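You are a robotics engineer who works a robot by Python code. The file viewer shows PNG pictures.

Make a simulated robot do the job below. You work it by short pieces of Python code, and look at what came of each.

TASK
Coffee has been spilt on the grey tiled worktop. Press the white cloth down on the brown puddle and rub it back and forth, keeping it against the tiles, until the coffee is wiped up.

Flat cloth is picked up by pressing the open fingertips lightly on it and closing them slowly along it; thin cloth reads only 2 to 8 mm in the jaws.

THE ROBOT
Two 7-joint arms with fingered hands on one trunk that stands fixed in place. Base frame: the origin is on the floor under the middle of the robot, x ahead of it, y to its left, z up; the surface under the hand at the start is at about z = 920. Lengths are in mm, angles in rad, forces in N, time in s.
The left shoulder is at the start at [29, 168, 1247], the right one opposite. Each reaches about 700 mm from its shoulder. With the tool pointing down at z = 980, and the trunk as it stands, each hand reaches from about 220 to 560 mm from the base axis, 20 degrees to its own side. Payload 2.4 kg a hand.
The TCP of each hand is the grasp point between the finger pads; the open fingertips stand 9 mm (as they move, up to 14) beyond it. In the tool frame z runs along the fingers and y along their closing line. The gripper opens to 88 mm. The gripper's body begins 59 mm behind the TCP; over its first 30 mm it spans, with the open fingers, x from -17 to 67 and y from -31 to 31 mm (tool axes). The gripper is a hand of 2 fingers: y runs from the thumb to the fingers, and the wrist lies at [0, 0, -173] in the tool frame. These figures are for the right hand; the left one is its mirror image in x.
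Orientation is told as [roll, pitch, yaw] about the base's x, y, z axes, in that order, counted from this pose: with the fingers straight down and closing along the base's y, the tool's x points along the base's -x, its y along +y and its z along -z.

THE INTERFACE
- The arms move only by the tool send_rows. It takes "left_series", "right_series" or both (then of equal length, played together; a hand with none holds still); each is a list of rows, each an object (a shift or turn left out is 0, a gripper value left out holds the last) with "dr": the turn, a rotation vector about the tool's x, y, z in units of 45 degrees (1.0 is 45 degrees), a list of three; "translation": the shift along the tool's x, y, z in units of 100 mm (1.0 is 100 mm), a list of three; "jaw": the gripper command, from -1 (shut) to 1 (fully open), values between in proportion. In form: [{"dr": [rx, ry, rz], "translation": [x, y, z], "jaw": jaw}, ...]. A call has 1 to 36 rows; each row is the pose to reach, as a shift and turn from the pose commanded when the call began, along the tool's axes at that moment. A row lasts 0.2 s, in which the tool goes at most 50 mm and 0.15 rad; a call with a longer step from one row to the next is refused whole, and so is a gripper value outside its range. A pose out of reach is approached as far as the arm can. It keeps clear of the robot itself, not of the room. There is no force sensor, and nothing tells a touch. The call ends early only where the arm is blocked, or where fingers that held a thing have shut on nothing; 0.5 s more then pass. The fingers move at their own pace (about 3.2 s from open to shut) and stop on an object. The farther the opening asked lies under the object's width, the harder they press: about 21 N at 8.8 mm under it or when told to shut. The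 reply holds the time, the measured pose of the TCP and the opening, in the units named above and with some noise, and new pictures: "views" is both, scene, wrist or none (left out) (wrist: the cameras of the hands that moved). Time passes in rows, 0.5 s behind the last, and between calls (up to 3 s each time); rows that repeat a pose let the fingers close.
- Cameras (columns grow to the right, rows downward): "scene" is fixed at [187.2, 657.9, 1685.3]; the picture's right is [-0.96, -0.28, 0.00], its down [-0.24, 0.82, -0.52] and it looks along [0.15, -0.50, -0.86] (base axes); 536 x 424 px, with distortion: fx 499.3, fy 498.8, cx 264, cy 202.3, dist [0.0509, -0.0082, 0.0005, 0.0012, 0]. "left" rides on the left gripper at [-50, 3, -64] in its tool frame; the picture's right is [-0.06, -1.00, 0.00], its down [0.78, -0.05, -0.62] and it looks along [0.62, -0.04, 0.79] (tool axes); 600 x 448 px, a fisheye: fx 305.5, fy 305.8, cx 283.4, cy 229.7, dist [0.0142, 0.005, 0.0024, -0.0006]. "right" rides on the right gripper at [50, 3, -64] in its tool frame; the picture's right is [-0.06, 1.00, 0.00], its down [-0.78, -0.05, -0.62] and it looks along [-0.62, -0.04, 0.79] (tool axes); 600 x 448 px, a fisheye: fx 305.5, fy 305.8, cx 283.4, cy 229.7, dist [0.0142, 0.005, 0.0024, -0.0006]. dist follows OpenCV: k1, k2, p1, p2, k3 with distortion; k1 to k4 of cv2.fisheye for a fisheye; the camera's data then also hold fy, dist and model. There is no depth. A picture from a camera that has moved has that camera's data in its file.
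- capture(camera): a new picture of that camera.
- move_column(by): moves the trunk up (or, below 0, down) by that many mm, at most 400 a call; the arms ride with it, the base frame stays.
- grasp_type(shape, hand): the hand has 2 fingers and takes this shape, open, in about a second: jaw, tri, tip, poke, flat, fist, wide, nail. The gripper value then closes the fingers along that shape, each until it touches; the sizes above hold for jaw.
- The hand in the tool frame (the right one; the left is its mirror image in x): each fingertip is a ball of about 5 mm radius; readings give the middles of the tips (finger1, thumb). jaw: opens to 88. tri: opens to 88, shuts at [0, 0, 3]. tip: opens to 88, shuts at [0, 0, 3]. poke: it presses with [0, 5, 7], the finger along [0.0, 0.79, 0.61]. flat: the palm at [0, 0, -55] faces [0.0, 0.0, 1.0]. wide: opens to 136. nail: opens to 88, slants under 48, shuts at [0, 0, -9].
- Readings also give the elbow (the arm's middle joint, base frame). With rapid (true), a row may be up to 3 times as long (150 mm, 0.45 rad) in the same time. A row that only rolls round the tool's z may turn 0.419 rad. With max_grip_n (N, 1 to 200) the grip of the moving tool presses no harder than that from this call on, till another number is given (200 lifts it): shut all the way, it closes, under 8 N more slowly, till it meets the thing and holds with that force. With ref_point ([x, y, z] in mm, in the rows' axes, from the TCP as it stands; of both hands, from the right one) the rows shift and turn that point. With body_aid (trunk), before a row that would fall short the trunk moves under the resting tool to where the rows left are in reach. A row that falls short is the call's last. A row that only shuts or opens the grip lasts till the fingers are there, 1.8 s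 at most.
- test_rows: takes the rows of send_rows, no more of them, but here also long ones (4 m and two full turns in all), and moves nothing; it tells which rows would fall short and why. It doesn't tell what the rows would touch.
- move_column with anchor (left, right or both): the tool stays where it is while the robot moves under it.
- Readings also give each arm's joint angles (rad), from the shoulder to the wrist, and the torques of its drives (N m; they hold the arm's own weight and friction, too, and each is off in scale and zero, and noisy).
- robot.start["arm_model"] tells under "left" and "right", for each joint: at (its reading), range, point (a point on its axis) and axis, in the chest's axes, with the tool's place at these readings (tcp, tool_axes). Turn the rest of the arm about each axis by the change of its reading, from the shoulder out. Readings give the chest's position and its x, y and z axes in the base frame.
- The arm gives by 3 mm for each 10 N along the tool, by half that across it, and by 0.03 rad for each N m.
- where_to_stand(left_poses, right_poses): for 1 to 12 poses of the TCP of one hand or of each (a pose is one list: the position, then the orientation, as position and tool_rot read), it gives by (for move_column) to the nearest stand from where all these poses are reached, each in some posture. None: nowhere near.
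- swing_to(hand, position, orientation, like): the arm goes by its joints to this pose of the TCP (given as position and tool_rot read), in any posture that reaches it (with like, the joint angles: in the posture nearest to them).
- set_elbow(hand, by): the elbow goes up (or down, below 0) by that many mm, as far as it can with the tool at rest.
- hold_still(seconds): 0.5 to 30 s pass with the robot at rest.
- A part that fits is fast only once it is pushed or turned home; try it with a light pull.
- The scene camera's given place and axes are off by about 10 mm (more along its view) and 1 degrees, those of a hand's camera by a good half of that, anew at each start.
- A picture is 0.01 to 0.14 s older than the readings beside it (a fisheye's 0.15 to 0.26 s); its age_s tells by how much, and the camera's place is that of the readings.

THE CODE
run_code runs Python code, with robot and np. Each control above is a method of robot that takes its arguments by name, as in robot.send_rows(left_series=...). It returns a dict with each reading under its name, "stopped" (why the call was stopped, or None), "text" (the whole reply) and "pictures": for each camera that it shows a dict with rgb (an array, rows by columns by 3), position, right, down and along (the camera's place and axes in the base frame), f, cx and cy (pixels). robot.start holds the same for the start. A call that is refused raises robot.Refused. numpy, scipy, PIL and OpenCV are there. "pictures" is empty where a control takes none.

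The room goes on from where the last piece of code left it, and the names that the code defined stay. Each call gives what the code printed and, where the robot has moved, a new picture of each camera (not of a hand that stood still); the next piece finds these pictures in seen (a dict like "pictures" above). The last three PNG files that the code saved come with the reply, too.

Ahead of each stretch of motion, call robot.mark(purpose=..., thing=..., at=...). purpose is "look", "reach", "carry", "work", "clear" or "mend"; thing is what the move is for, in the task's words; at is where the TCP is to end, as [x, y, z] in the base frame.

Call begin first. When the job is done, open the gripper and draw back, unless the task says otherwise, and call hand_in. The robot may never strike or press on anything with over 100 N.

Request:
begin()

```text
The code runs in /workdir/runs/start0.
time: 0.0
left_position: [251.1, 297.1, 1173.9]
left_tool_rot: [0.0, 0.002, 0.001]
left_finger_gap: 88.3
left_shape: jaw
left_fingertips: [[-0.2, 48.9, 2.9], [0.1, -49.7, 2.8]]
left_joint angles: [0.304, 1.881, -0.007, 2.258, -1.169, 1.58, -0.925]
left_joint torques: [2.37, 6.99, 2.11, -1.2, -0.03, 0.02, 0.05]
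left_elbow: [34.5, 424.1, 1335.0]
right_position: [358.0, 8.8, 1103.2]
right_tool_rot: [-0.001, 0.0, 0.002]
right_finger_gap: 88.0
right_shape: jaw
right_fingertips: [[-0.1, 48.7, 4.0], [-0.1, -48.1, 2.5]]
right_joint angles: [1.312, 0.265, -1.107, 1.778, 1.347, -1.993, -0.175]
right_joint torques: [8.94, -0.5, 3.32, 0.89, 0.04, -0.03, -0.13]
right_elbow: [290.1, -215.1, 1180.2]
trunk travel left (down, up): [-476.0, 374.0]
chest position: [12.8, 1.0, 1248.8]
chest axes: [[0.9992, 0.0003, -0.0391], [-0.0004, 1.0, -0.0014], [0.0391, 0.0014, 0.9992]]
at 0 s; pictures: scene, right, left
```

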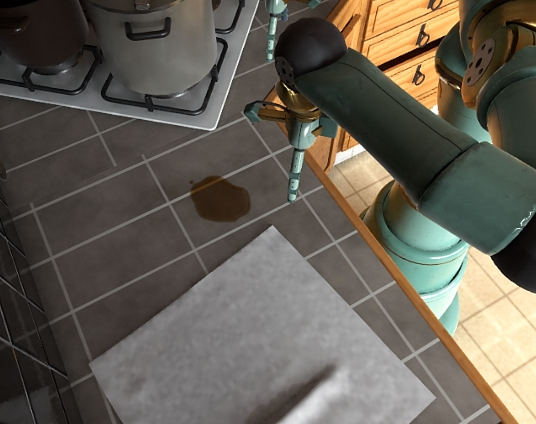

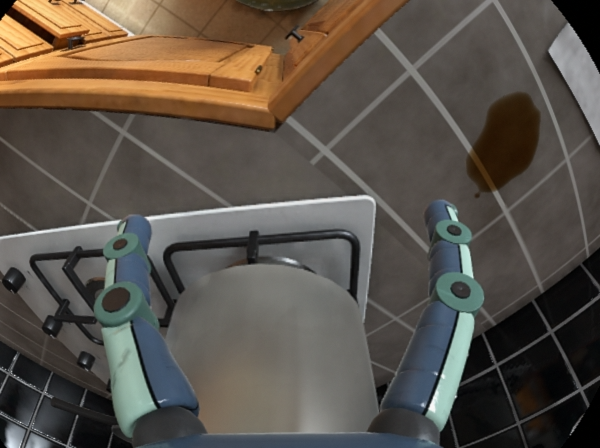

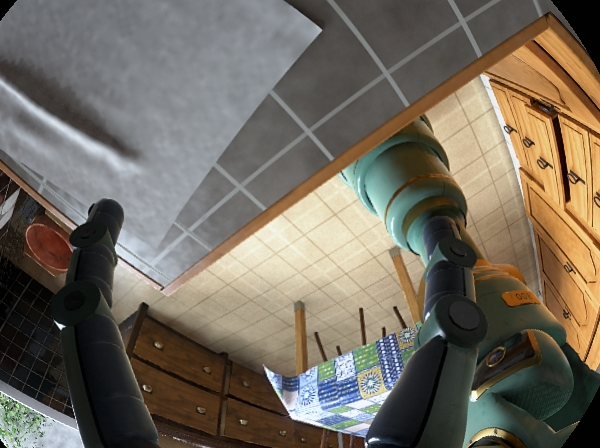

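```python
import cv2, json
from PIL import Image
S=robot.start
print(S.keys())
for k,p in S['pictures'].items():
    print(k,{a:(b if a!='rgb' else b.shape) for a,b in p.items()})
print(S['arm_model'])
def ray(p,u,v):
    K=np.array([[p['f'],0,p['cx']],[0,p.get('fy',p['f']),p['cy']],[0,0,1.]])
    pt=np.array([[[u,v]]],float)
    d=np.array(p['dist'],float)
    if len(d)==4: n=cv2.fisheye.undistortPoints(pt,K,d)[0,0]
    else: n=cv2.undistortPoints(pt,K,d)[0,0]
    r=np.array(p['right'])*n[0]+np.array(p['down'])*n[1]+np.array(p['along'])
    return np.array(p['position'],float), r/np.linalg.norm(r)
def hit(p,u,v,z=920):
    o,r=ray(p,u,v); return o+r*(z-o[2])/r[2]
for k,p in S['pictures'].items():
    Image.fromarray(p['rgb']).resize((p['rgb'].shape[1]*2,p['rgb'].shape[0]*2),Image.LANCZOS).save(f'{k}0.png')
```

```text
dict_keys(['stopped', 'text', 'time', 'left_position', 'left_tool_rot', 'left_finger_gap', 'left_shape', 'left_fingertips', 'left_joint angles', 'left_joint torques', 'left_elbow', 'right_position', 'right_tool_rot', 'right_finger_gap', 'right_shape', 'right_fingertips', 'right_joint angles', 'right_joint torques', 'right_elbow', 'trunk travel left (down, up)', 'chest position', 'chest axes', 'pictures', 'arm_model'])
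scene {'position': array([ 187.2,  657.9, 1685.3]), 'right': array([-0.9594, -0.2821,  0.    ]), 'down': array([-0.2414,  0.821 , -0.5174]), 'along': array([ 0.1459, -0.4964, -0.8557]), 'f': 499.3, 'cx': 264.0, 'cy': 202.3, 'fy': 498.8, 'dist': array([ 0.0509, -0.0082,  0.0005,  0.0012,  0.    ]), 'model': 'radial', 'age_s': 0.069, 'rgb': (424, 536, 3)}
right {'position': array([ 308.3,   12.1, 1166.1]), 'right': array([ 0.0605,  0.9982, -0.0018]), 'down': array([ 0.7843, -0.0465,  0.6187]), 'along': array([ 0.6175, -0.0388, -0.7856]), 'f': 305.5, 'cx': 283.4, 'cy': 229.7, 'fy': 305.8, 'dist': array([ 0.0142,  0.005 ,  0.0024, -0.0006]), 'model': 'fisheye', 'age_s': 0.19, 'rgb': (448, 600, 3)}
left {'position': array([ 301.2,  300.6, 1237.3]), 'right': array([ 0.0621, -0.9981,  0.0017]), 'down': array([-0.7833, -0.0477,  0.6199]), 'along': array([-0.6186, -0.0398, -0.7846]), 'f': 305.5, 'cx': 283.4, 'cy': 229.7, 'fy': 305.8, 'dist': array([ 0.0142,  0.005 ,  0.0024, -0.0006]), 'model': 'fisheye', 'age_s': 0.173, 'rgb': (448, 600, 3)}
{'left': {'at': [0.30334, 1.88234, -0.00768, 2.25933, -1.16989, 1.5804, -0.9245], 'range': [[-1.15192, 2.96706], [-0.40143, 2.56563], [-2.56563, 2.56563], [0.03491, 2.51327], [-2.86234, 2.86234], [-2.00713, 2.00713], [-3.00197, 3.00197]], 'point': [[16.6, 102.0, 0.4], [16.6, 166.1, 0.5], [9.1, 243.3, 24.3], [17.9, 423.4, 88.0], [96.2, 395.5, 102.6], [231.5, 293.1, 109.5], [233.7, 293.2, 54.6]], 'axis': [[0.0001, -1.0, -0.0014], [0.9535, -0.0004, 0.3013], [0.0924, -0.9515, -0.2936], [0.2795, 0.3078, -0.9095], [-0.7967, 0.603, -0.0408], [0.6024, 0.7978, 0.026], [-0.0406, -0.002, 0.9992]], 'slides': [False, False, False, False, False, False, False], 'tcp': [238.5, 293.5, -63.4], 'tool_axes': [[-0.9992, 0.0009, -0.0406], [0.0008, 1.0, 0.002], [0.0406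, 0.002, -0.9992]]}, 'right': {'at': [1.31196, 0.26442, -1.10636, 1.77814, 1.34705, -1.99369, -0.17366], 'range': [[-1.15192, 2.96706], [-0.40143, 2.56563], [-2.56563, 2.56563], [0.03491, 2.51327], [-2.86234, 2.86234], [-2.00713, 2.00713], [-3.00197, 3.00197]], 'point': [[16.6, -105.5, 0.2], [16.6, -169.6, 0.1], [92.4, -190.7, -19.8], [278.5, -216.4, -55.8], [316.7, -146.9, -26.9], [340.4, 5.5, 43.9], [342.7, 5.6, -11.0]], 'axis': [[0.0001, -1.0, -0.0014], [-0.2533, 0.0013, -0.9674], [0.9338, -0.261, -0.2448], [0.1132, -0.4335, 0.894], [0.1399, 0.8978, 0.4176], [0.9843, -0.1721, 0.0401], [0.0409, 0.0013, -0.9992]], 'slides': [False, False, False, False, False, False, False], 'tcp': [347.5, 5.7, -129.0], 'tool_axes': [[-0.9992, -0.0008, -0.0409], [-0.0008, 1.0, 0.0013], [0.0409, 0.0013, -0.9992]]}}
at 0 s; pictures: scene0.png, right0.png, left0.png
```

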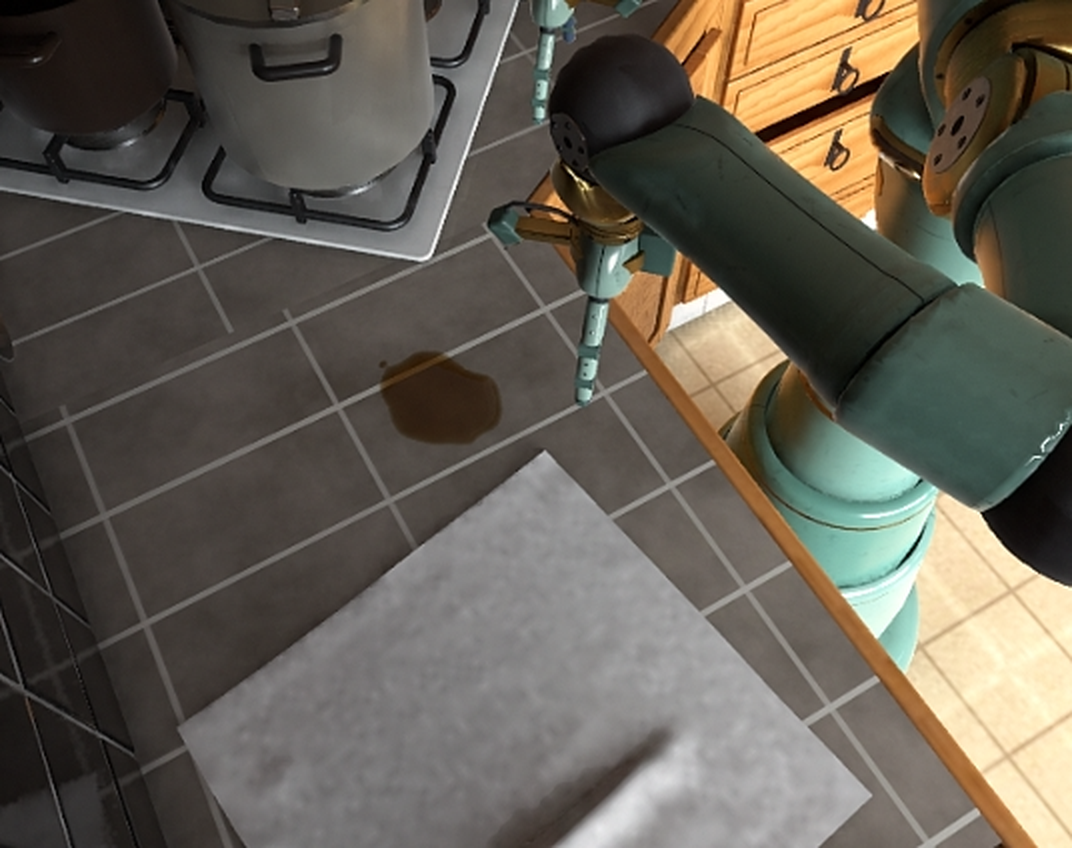

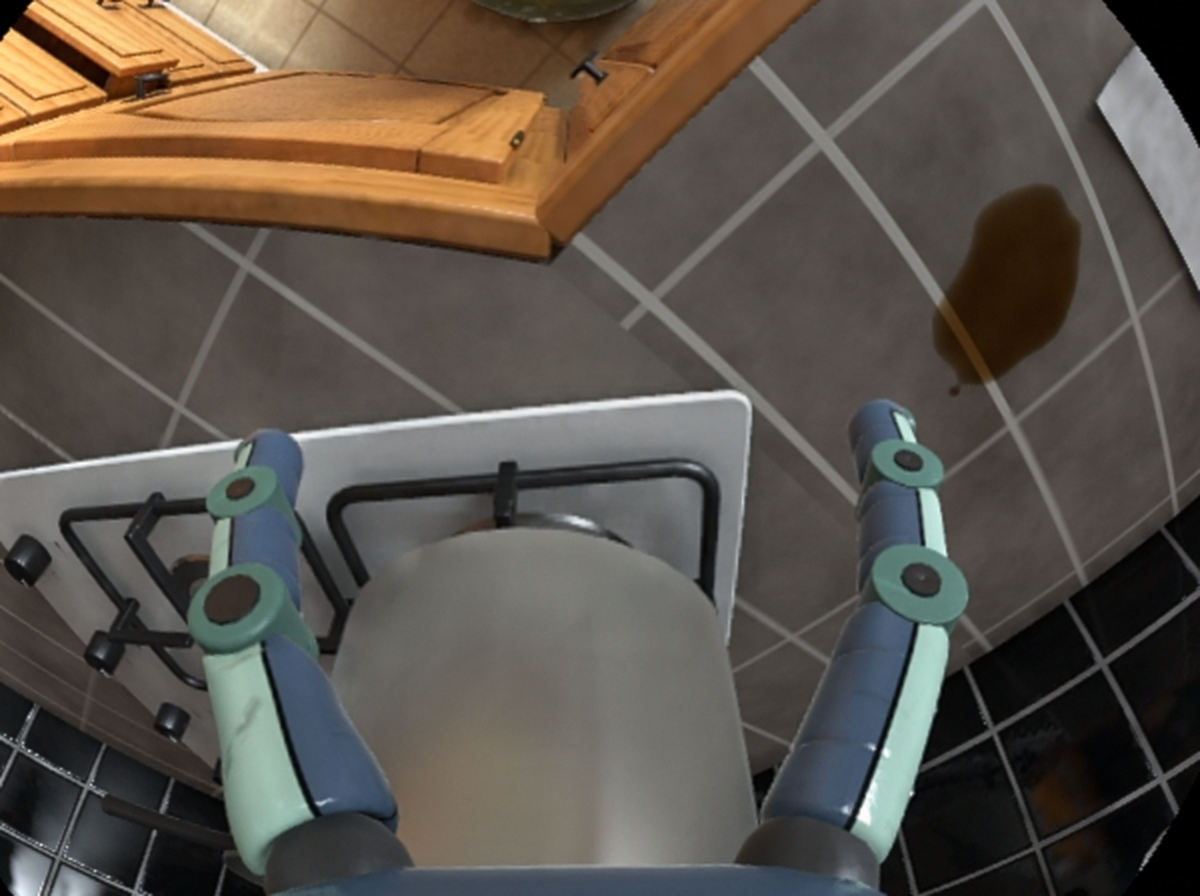

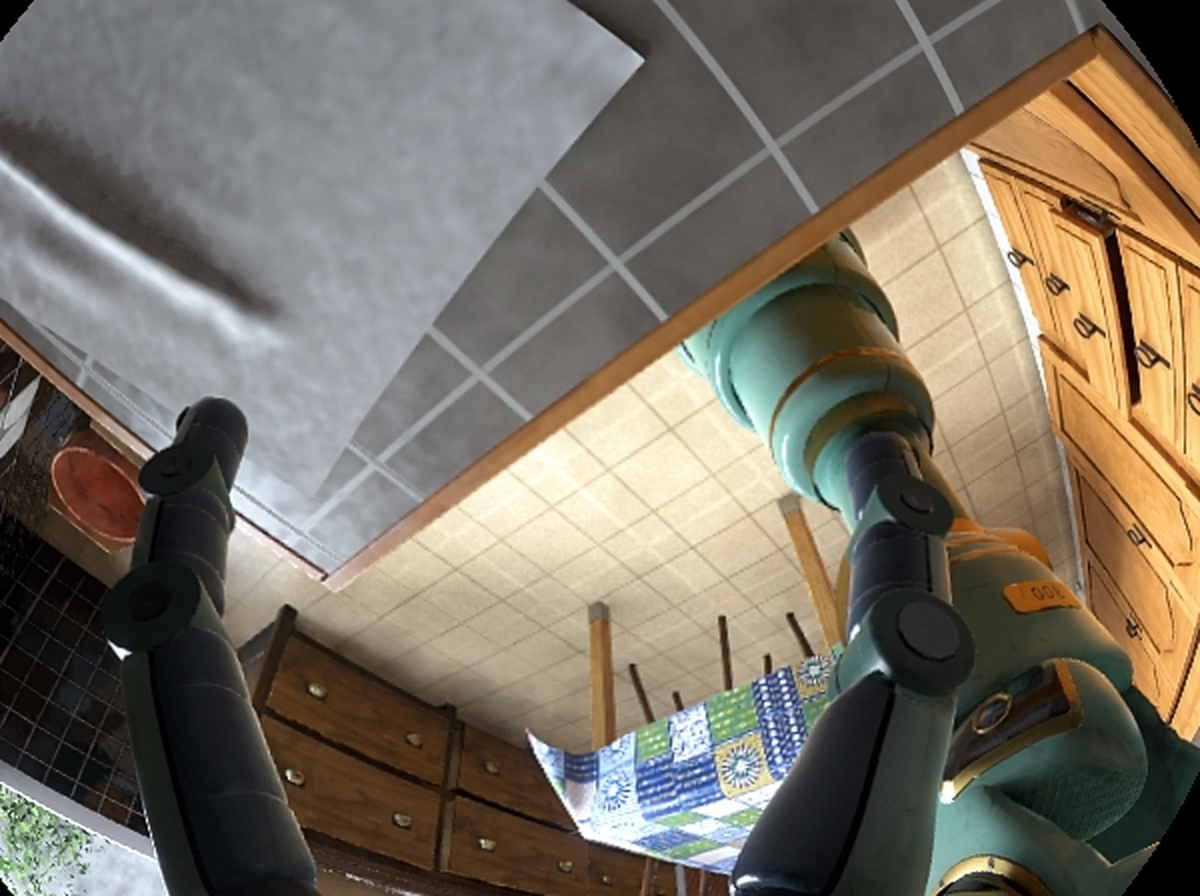

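```python
P0=S['pictures']
def tri(obs):
    A=np.zeros((3,3));b=np.zeros(3);R=[]
    for p,u,v in obs:
        o,r=ray(p,u,v);M=np.eye(3)-np.outer(r,r);A+=M;b+=M@o;R.append((o,M))
    x=np.linalg.solve(A,b)
    return x.round(1),[round(float(np.linalg.norm(M@(x-o))),1) for o,M in R]
sc,ri,le=P0['scene'],P0['right'],P0['left']
print('corner',tri([(sc,272.5,225),(ri,548.5,51),(le,322,30)]))
for p,u,v in [(sc,272.5,225),(ri,548.5,51),(le,322,30)]: print(hit(p,u,v))
print('corner2',tri([(sc,435.5,398),(le,157,249)]),hit(sc,435.5,398),hit(le,157,249))
print('corner3',hit(sc,89,364))
print('tile x',tri([(sc,334,242),(le,308,131)]),tri([(sc,334,242),(le,386.5,74)]),tri([(sc,373,294),(le,308,131)]))
print('tile',tri([(sc,168.5,203),(ri,505.5,211.5)]))
print('drop',tri([(sc,191.3,182),(ri,477,195)]))
print('ridge end',tri([(sc,337,367),(le,140,161)]))
print('puddle',hit(sc,221,199),hit(ri,505,143))
def proj(p,X):
    X=np.asarray(X,float).reshape(-1,3)-np.array(p['position'])
    c=np.stack([X@np.array(p['right']),X@np.array(p['down']),X@np.array(p['along'])],1)
    d=np.array(p['dist'],float)
    if len(d)==4:
        rr=np.hypot(c[:,0],c[:,1])+1e-9; th=np.arctan2(rr,c[:,2])
        td=th*(1+d[0]*th**2+d[1]*th**4+d[2]*th**6+d[3]*th**8)
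        td=np.where(th>1.4,100,td)
        x=c[:,0]/rr*td;y=c[:,1]/rr*td
    else:
        a=c[:,0]/c[:,2];b=c[:,1]/c[:,2];r2=a*a+b*b
        k=1+d[0]*r2+d[1]*r2**2+d[4]*r2**3
        x=a*k+2*d[2]*a*b+d[3]*(r2+2*a*a);y=b*k+d[2]*(r2+2*b*b)+2*d[3]*a*b
    return np.stack([x*p['f']+p['cx'],y*p['fy']+p['cy']],1)
def top(p,z=920,x0=-100,x1=750,y0=0,y1=850,s=1.0,grid=True):
    # picture: up = +x, left = +y
    xs=np.arange(x1,x0,-1/s);ys=np.arange(y1,y0,-1/s)
    X,Y=np.meshgrid(xs,ys,indexing='ij')
    uv=proj(p,np.stack([X,Y,np.full_like(X,z)],-1)).reshape(*X.shape,2).astype(np.float32)
    im=cv2.remap(p['rgb'],uv[...,0],uv[...,1],cv2.INTER_CUBIC)
    if grid:
        for x in range(int(np.ceil(x0/100))*100,x1,100):
            r=int((x1-x)*s);cv2.line(im,(0,r),(im.shape[1],r),(0,255,255),1);cv2.putText(im,f'x{x}',(2,r-2),0,.4,(255,255,0))
        for y in range(int(np.ceil(y0/100))*100,y1,100):
            c=int((y1-y)*s);cv2.line(im,(c,0),(c,im.shape[0]),(0,255,255),1);cv2.putText(im,f'y{y}',(c+2,12),0,.4,(255,255,0))
    return im
for k in P0: Image.fromarray(top(P0[k])).save(f'top_{k}.png')
```

```text
corner (array([297.7, 258.8, 921.3]), [8.4, 7.2, 3.9])
[290.42194068 254.163678   920.        ]
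[304.89870355 259.45530791 920.        ]
[298.12255705 262.56633801 920.        ]
corner2 (array([ -3.5, 464.9, 921.3]), [7.8, 7.8]) [-10.05119271 459.0557318  920.        ] [  3.38307028 468.91468071 920.        ]
corner3 [487.97330201 556.64801431 920.        ]
tile x (array([185.2, 262.9, 923.9]), [6.0, 6.0]) (array([189.6,  15.6, 441.3]), [15.8, 15.8]) (array([ 84.1, 229.3, 661. ]), [14.9, 14.9])
tile (array([485.8, 261.2, 919.1]), [4.2, 4.2])
drop (array([461.7, 208.6, 920.9]), [3.9, 3.9])
ridge end (array([139.7, 461.7, 920.7]), [7.3, 7.3])
puddle [393.83302261 229.0928192  920.        ] [404.94067823 227.46184724 920.        ]
at 0 s; pictures: top_scene.png, top_right.png, top_left.png
```

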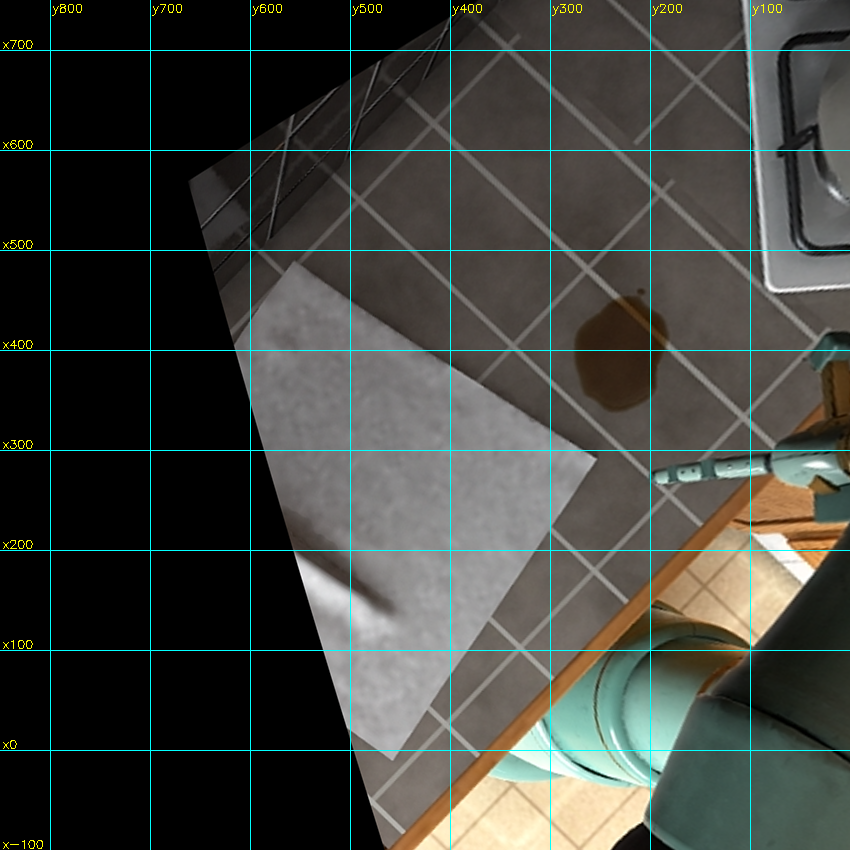

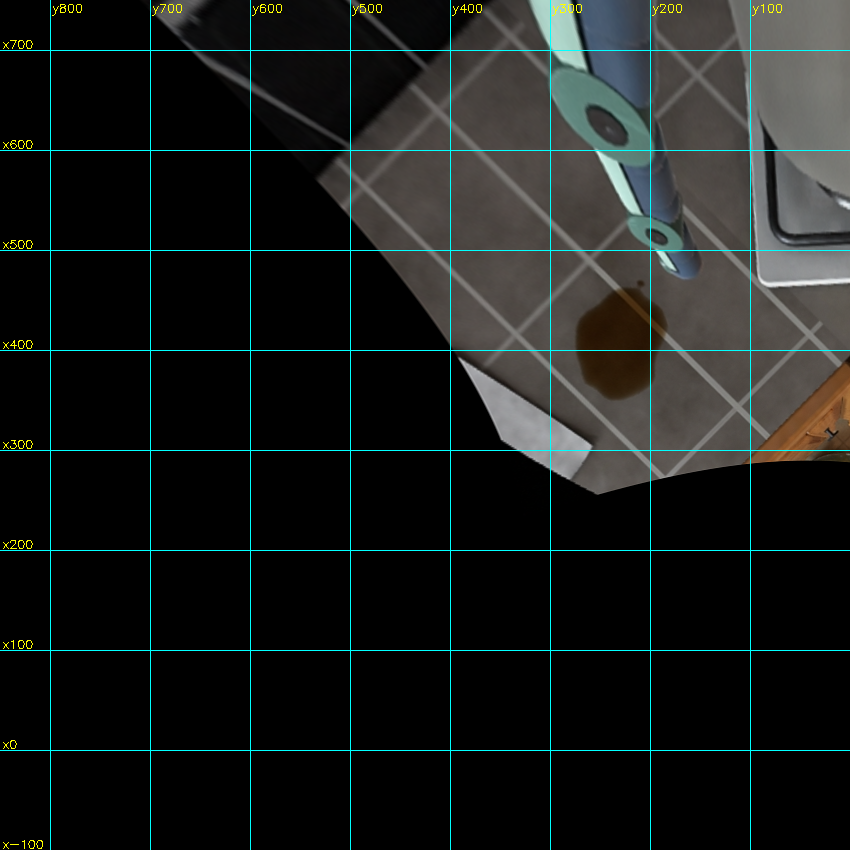

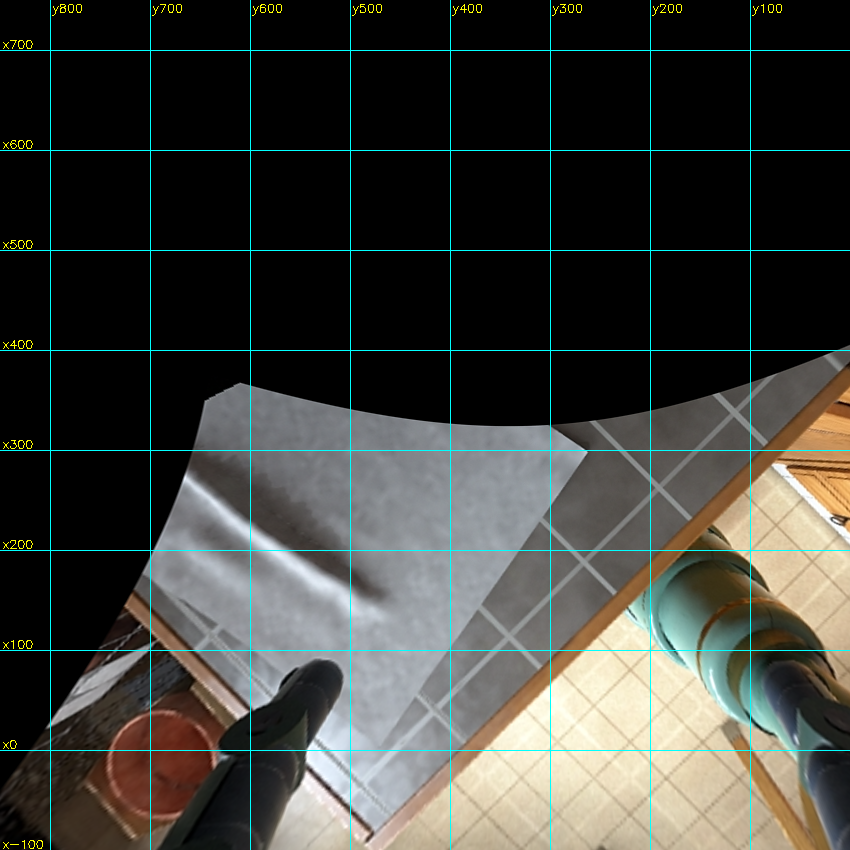

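```python
from scipy.spatial.transform import Rotation as Rot
R0=np.diag([-1.,1,-1])
def RR(rpy): return Rot.from_euler('xyz',rpy).as_matrix()@R0
cmd={'p':np.array(S['left_position'],float),'R':RR(S['left_tool_rot'])}
def mkrows(way):
    rows=[]
    for w in way:
        p,R=w[0],w[1]
        r={'translation':(cmd['R'].T@(np.array(p,float)-cmd['p'])/100).tolist(),
           'dr':(Rot.from_matrix(cmd['R'].T@R).as_rotvec()/(np.pi/4)).tolist()}
        if len(w)>2 and w[2] is not None: r['jaw']=float(w[2])
        rows.append(r)
    return rows
def fk(r):
    m=S['arm_model']['left'];q=np.array(r['left_joint angles'])-np.array(m['at'])
    pts=np.array(m['point'],float);ax=np.array(m['axis'],float);t=np.array(m['tcp'],float)
    for i in range(7):
        Q=Rot.from_rotvec(ax[i]/np.linalg.norm(ax[i])*q[i]).as_matrix()
        pts[i+1:]=(pts[i+1:]-pts[i])@Q.T+pts[i];ax[i+1:]=ax[i+1:]@Q.T;t=Q@(t-pts[i])+pts[i]
    C=np.array(r['chest axes']).T
    J=np.array([C@np.cross(ax[i],t-pts[i])/1000 for i in range(7)])
    return C@t+np.array(r['chest position']),J
log=[]
def show(r):
    print('t',r['time'],'stopped',r['stopped'],'cmd',cmd['p'].round(1),'pos',r['left_position'],'rot',r['left_tool_rot'],'gap',r['left_finger_gap'])
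    print('   tips',r['left_fingertips'],'tq',r['left_joint torques'],'fk',fk(r)[0].round(1))
def go(way,**k):
    r=robot.send_rows(left_series=mkrows(way),**k)
    cmd['p']=np.array(way[-1][0],float);cmd['R']=way[-1][1]
    log.append(r);show(r)
    if r['stopped']: print(r['text'])
    return r
def force(r,r0):
    J=fk(r)[1];d=np.array(r['left_joint torques'])-np.array(r0['left_joint torques'])
    return np.linalg.lstsq(J,d,rcond=None)[0].round(1)
def ss(t): return t*t*(3-2*t)
YAW=np.radians(-33);RG=RR([0,0,YAW]);G=np.array([295,402.])
p0=cmd['p'].copy();p1=np.array([*G,945.]);n=11
way=[]
for i in range(1,n+1):
    t=i/n;h=ss(min(1,t/0.85))
    way.append((np.array([*(p0[:2]+(p1[:2]-p0[:2])*h),p0[2]+(p1[2]-p0[2])*ss(t)]),RR([0,0,YAW*h]),1))
chk=robot.test_rows(left_series=mkrows(way+[([*G,928],RG),([400,229,928],RG),([475,200,928],RG),([340,170,928],RG),([460,290,928],RG)]))
print(chk['text'])
```

```text
every row is in reach
left fingertips at the last pose, as now bent (base frame): [[486.0, 329.0, 925.0], [432.0, 247.0, 925.0]]
at 0 s; pictures: scene
```

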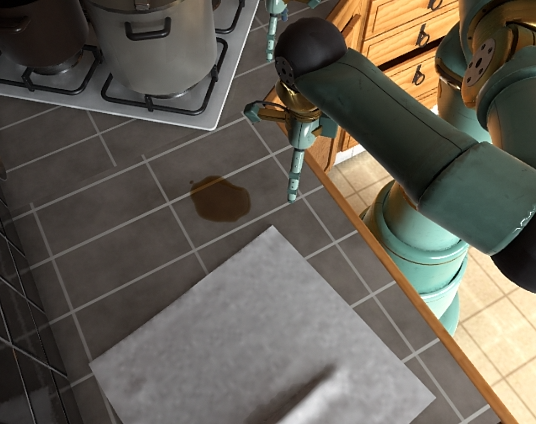

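```python
robot.mark(purpose='reach',thing='white cloth',at=[295,402,930])
r_air=go(way,views='both')
```

```text
t 3.2 stopped None cmd [295. 402. 945.] pos [293.1, 402.3, 946.3] rot [-0.005, 0.001, -0.57] gap 88.3
   tips [[-0.2, 48.9, 2.9], [0.1, -49.7, 2.8]] tq [3.0, 8.73, 2.31, 0.45, 0.03, -0.04, 0.05] fk [290.4 399.4 948.4]
at 3 s; pictures: scene, left
```

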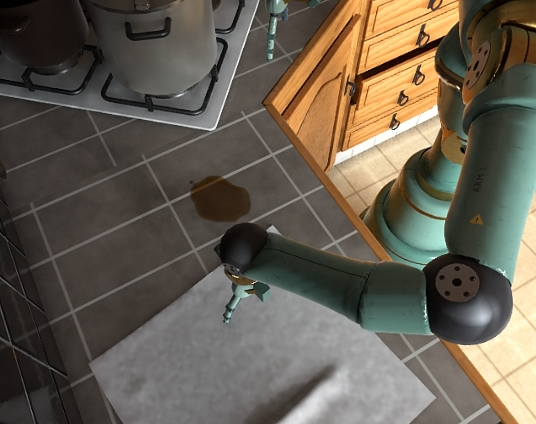

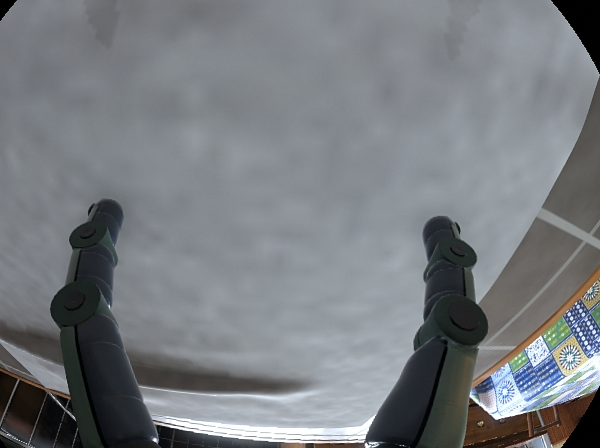

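```python
r1=go([([*G,z],RG,1) for z in (940,935,931,929)],views='wrist')
print(force(r1,r_air))
```

```text
t 4.4 stopped None cmd [295. 402. 929.] pos [295.0, 401.5, 929.1] rot [-0.005, 0.001, -0.572] gap 88.3
   tips [[-0.2, 48.9, 2.9], [0.1, -49.7, 2.8]] tq [3.8, 8.03, 2.47, 0.21, -0.08, 0.07, 0.01] fk [292.4 399.5 933.1]
[ 2.5 -0.1 -1.5]
at 4 s; pictures: scene, left
```

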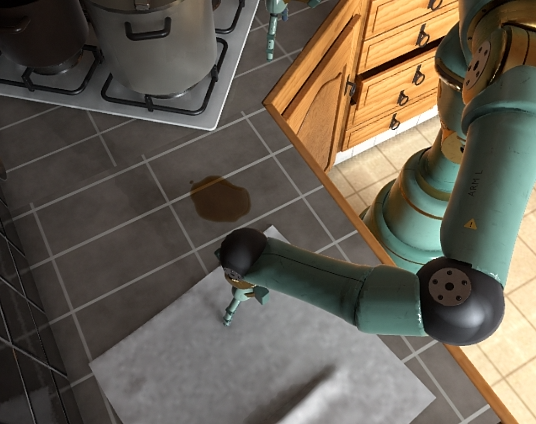

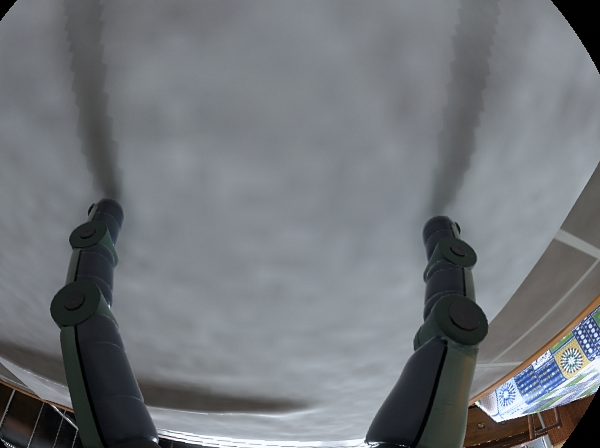

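```python
r2=go([([*G,926.5],RG,1)])
print(force(r2,r_air),force(r2,r1))
```

```text
t 5.0 stopped None cmd [295.  402.  926.5] pos [294.3, 399.4, 928.8] rot [-0.003, -0.002, -0.579] gap 88.3
   tips [[0.0, 49.9, 3.8], [0.1, -49.7, 2.8]] tq [2.56, 6.74, 1.09, 0.09, 0.09, 0.1, -0.03] fk [292.7 397.6 931.5]
[ 2.4 -0.5 -6.4] [-0.1 -0.5 -4.9]
at 5 s; pictures: scene
```

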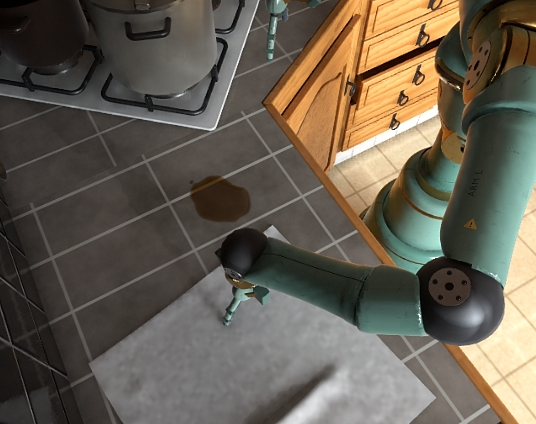

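```python
n=18
way=[([*G,926.5+4.0*(1-(2*i/n-1)**2)],RG,1-2*i/n) for i in range(1,n+1)]
way+=[([*G,926.5],RG,-1)]*2
r3=go(way,views='both')
print(force(r3,r_air))
```

```text
t 13.1 stopped None cmd [295.  402.  926.5] pos [294.7, 401.8, 927.8] rot [-0.005, -0.002, -0.579] gap 9.7
   tips [[0.0, 1.0, -0.9], [0.3, -5.8, 1.5]] tq [2.06, 7.51, 1.19, 0.12, -0.14, -0.13, 0.04] fk [293.2 398.9 931.5]
[ 1.2  0.3 -5.5]
at 13 s; pictures: scene, left
```

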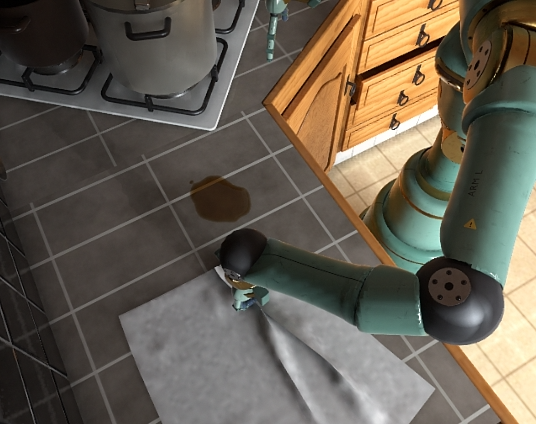

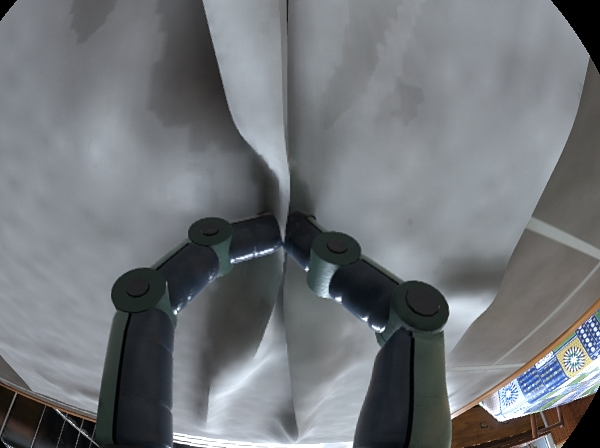

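```python
def crop(p,box,f,name):
    im=Image.fromarray(p['rgb']).crop(box);im.resize((im.width*f,im.height*f),Image.LANCZOS).save(name)
crop(seen['left'],(150,100,430,380),4,'a.png');crop(seen['scene'],(100,150,450,424),3,'b.png')
c=robot.capture(camera='right');crop(c['pictures']['right'],(380,0,600,260),4,'c.png')
print(c['text'])
```

```text
taken
at 13 s; pictures: a.png, b.png, c.png
```

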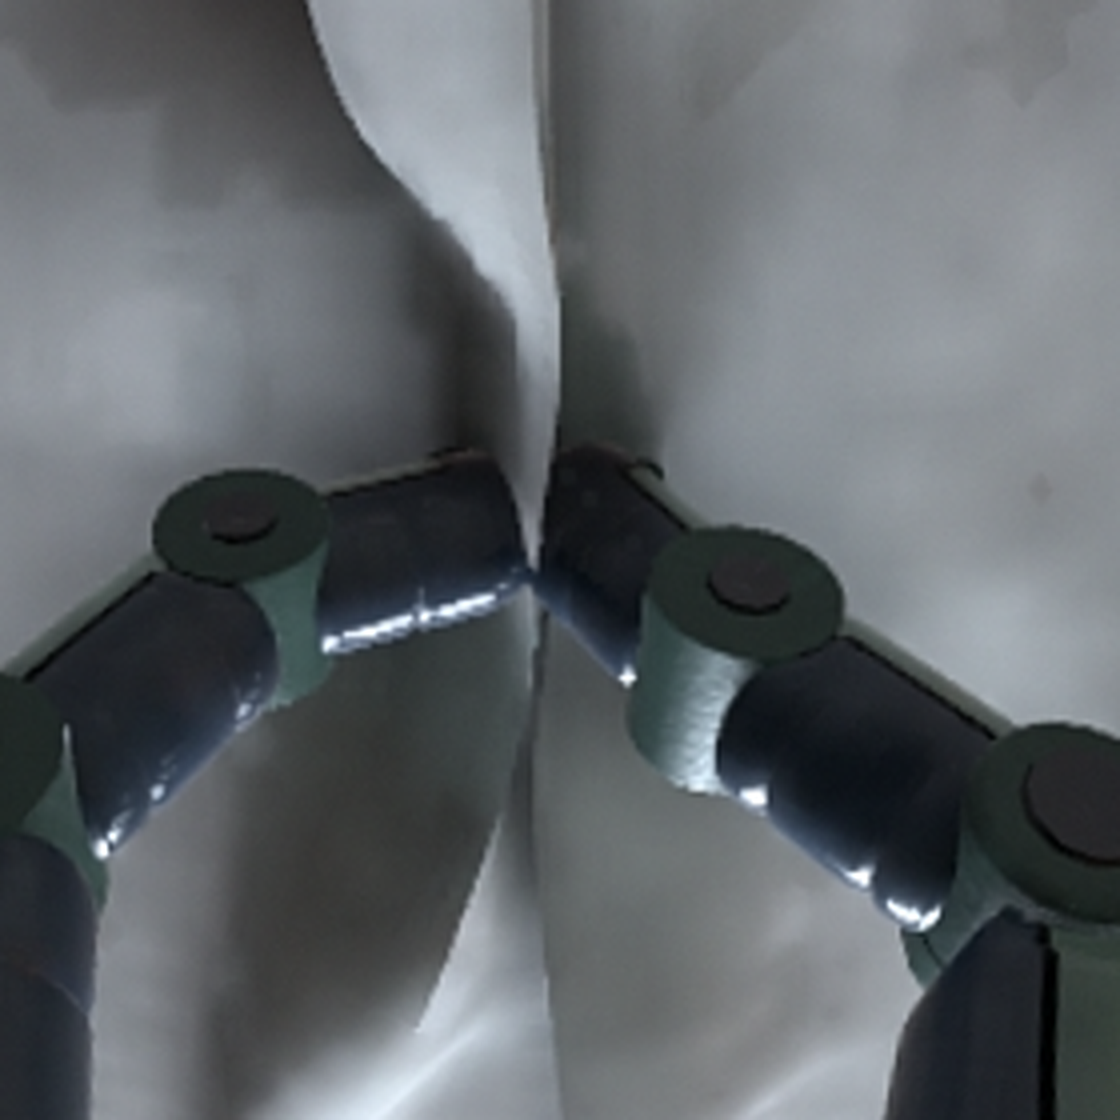

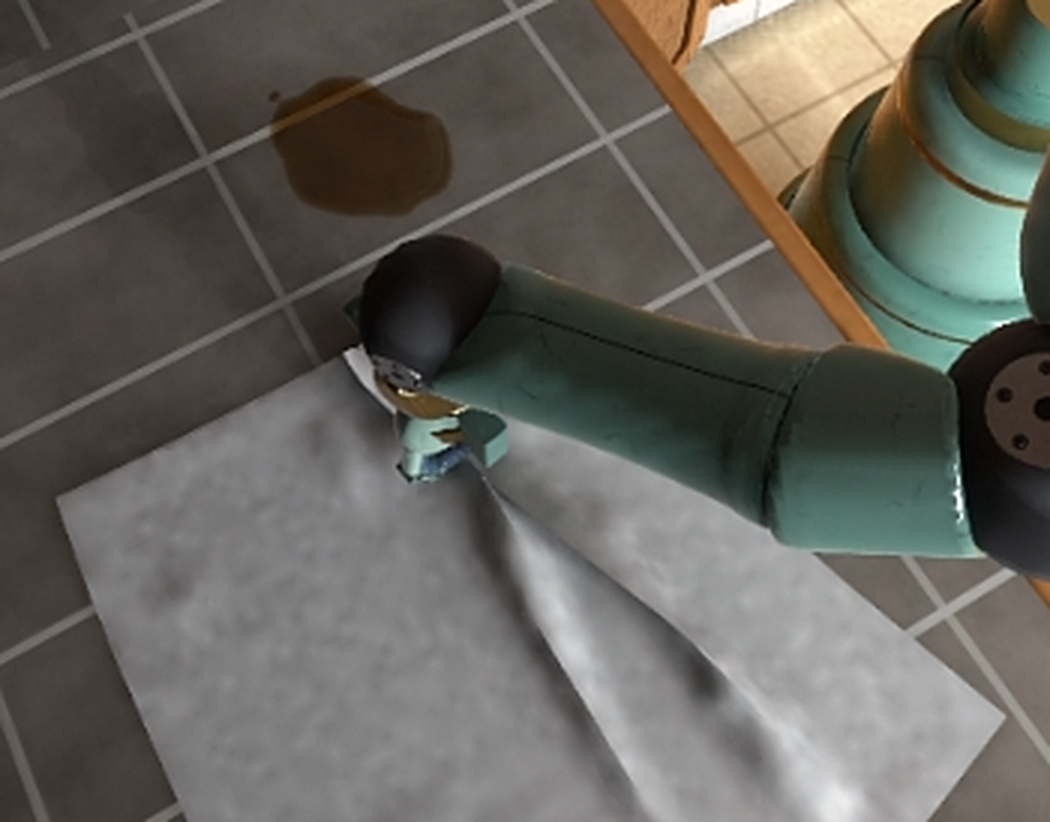

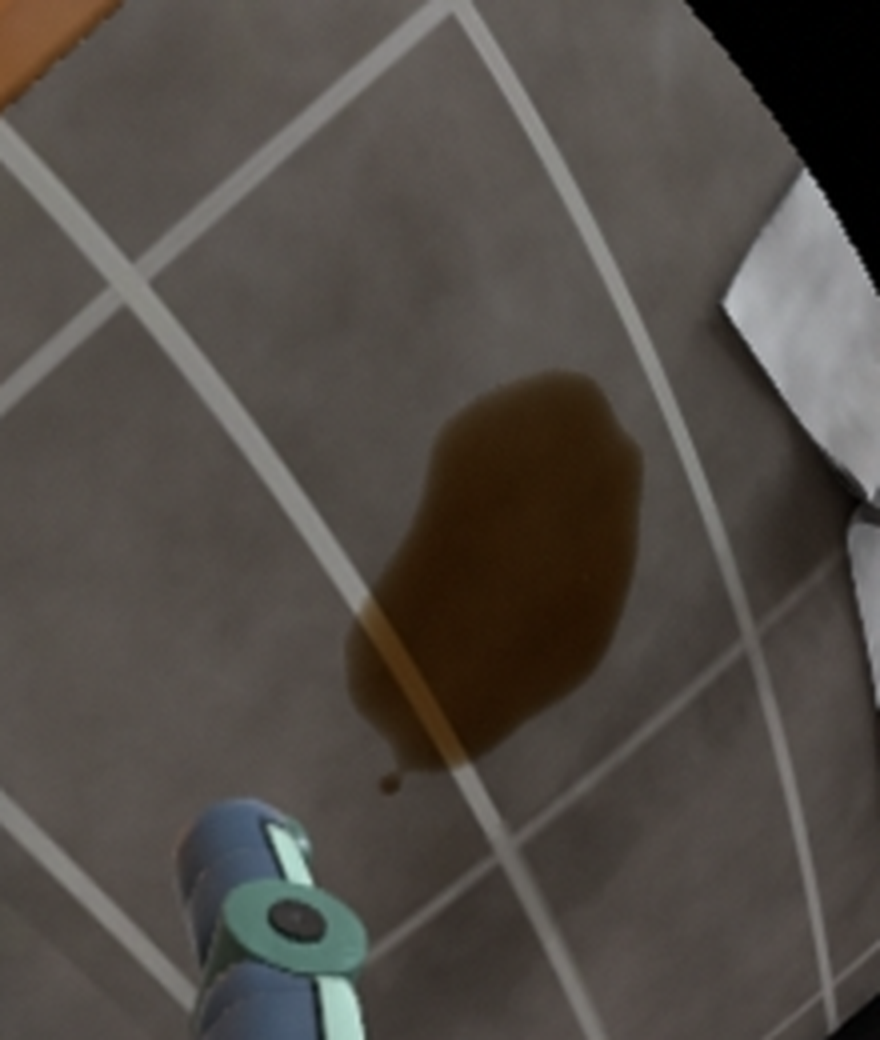

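```python
PC=np.array([402,229.])
robot.mark(purpose='carry',thing='white cloth',at=[402,229,936])
n=14;way=[]
for i in range(1,n+1):
    t=i/n;h=ss(np.clip((t-0.08)/0.88,0,1))
    z=926.5+(936-926.5)*t+26*np.sin(np.pi*t)**0.8 if i<n else 936
    way.append(([*(G+(PC-G)*h),z],RG,-1))
r4=go(way,views='both')
c=robot.capture(camera='right');crop(c['pictures']['right'],(300,0,600,300),3,'c.png')
```

```text
t 16.2 stopped None cmd [402. 229. 936.] pos [400.7, 227.7, 935.9] rot [0.002, -0.002, -0.578] gap 9.1
   tips [[0.0, 1.0, -0.9], [0.3, -5.8, 1.5]] tq [6.41, 3.64, 2.12, 1.63, -0.02, -0.1, -0.01] fk [398.1 226.2 938.9]
at 16 s; pictures: scene, left, c.png
```

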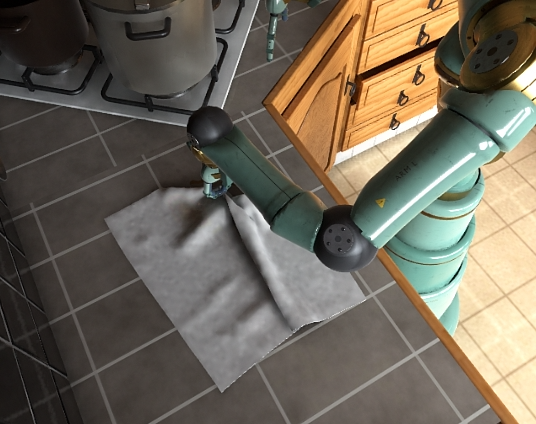

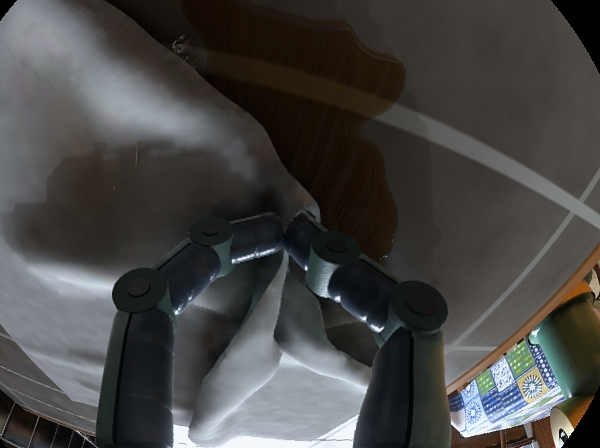

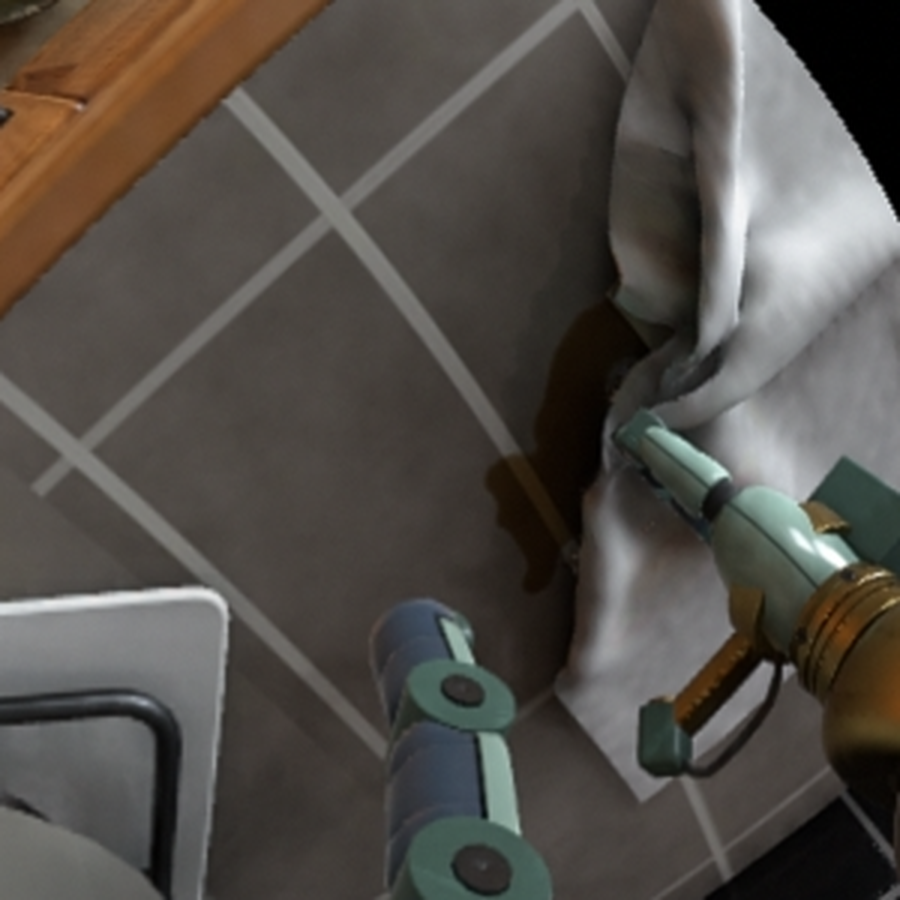

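```python
def tops(name='t.png',left=None):
    a=robot.capture(camera='right')['pictures']['right'];b=robot.capture(camera='scene')['pictures']['scene'];l=robot.capture(camera='left')['pictures']['left']
    kw=dict(x0=230,x1=580,y0=60,y1=400,s=1.6)
    Image.fromarray(np.hstack([top(p,**kw) for p in (a,b,l)])).save(name)
    return a,b,l
_=tops()
```

```text
at 16 s; pictures: t.png
```

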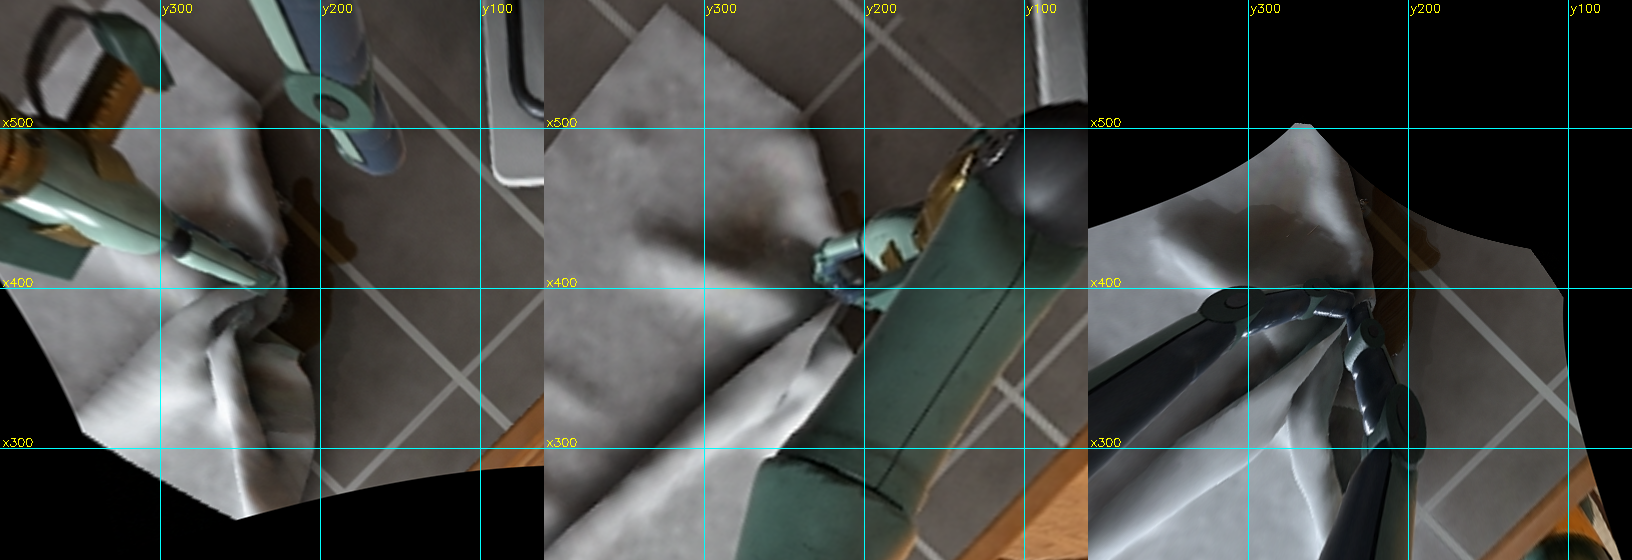

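```python
robot.mark(purpose='work',thing='white cloth on the brown puddle',at=[402,229,927])
r5=go([([*PC,z],RG,-1) for z in (932,928,924.5)],views='wrist')
print(force(r5,r4))
```

```text
t 17.3 stopped None cmd [402.  229.  924.5] pos [401.1, 228.6, 927.9] rot [0.001, -0.006, -0.578] gap 9.6
   tips [[0.0, 1.0, -0.9], [-0.1, -7.2, 0.7]] tq [3.53, 2.57, -0.19, 0.19, 0.2, 0.1, 0.01] fk [400.2 226.2 929.8]
[ 0.5 -1.  -9.1]
at 17 s; pictures: scene, left
```

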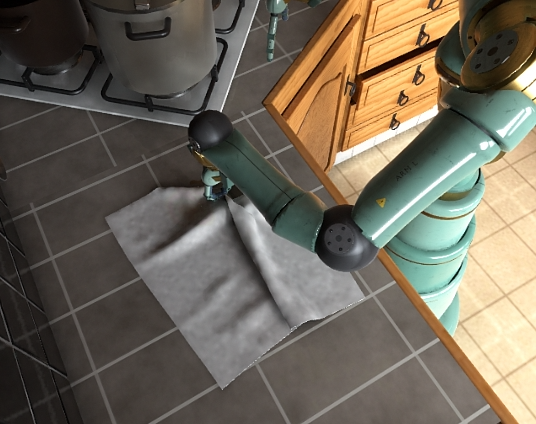

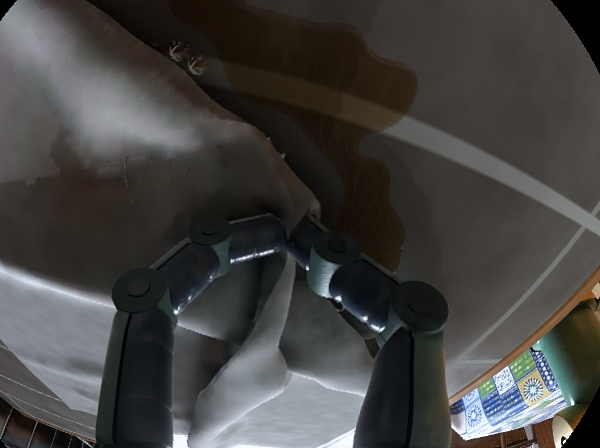

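```python
def strokes(pts,z=924.5,v=20):
    way=[];a=cmd['p'][:2].copy()
    for b in pts:
        b=np.array(b,float);n=max(3,int(round(np.linalg.norm(b-a)/v)))
        for i in range(1,n+1):
            t=i/n;h=(1-np.cos(np.pi*t))/2
            k=np.array([h,t]) if abs(b[0]-a[0])>abs(b[1]-a[1]) else np.array([t,h])
            way.append(([*(a+(b-a)*k),z],RG,-1))
        a=b
    return way
way=strokes([(470,218),(352,204),(468,192),(355,180),(458,170),(365,165)])
print(len(way))
robot.mark(purpose='work',thing='white cloth on the brown puddle',at=[365,165,927])
r6=go(way,views='both')
_=tops()
```

```text
31
t 24.0 stopped None cmd [365.  165.  924.5] pos [366.1, 163.4, 928.9] rot [0.0, -0.007, -0.58] gap 9.9
   tips [[0.1, 1.1, -2.1], [-0.1, -7.2, 0.7]] tq [2.88, 3.48, 0.0, 1.04, 0.36, 0.38, 0.08] fk [364.  161.2 930. ]
at 24 s; pictures: scene, left, t.png
```

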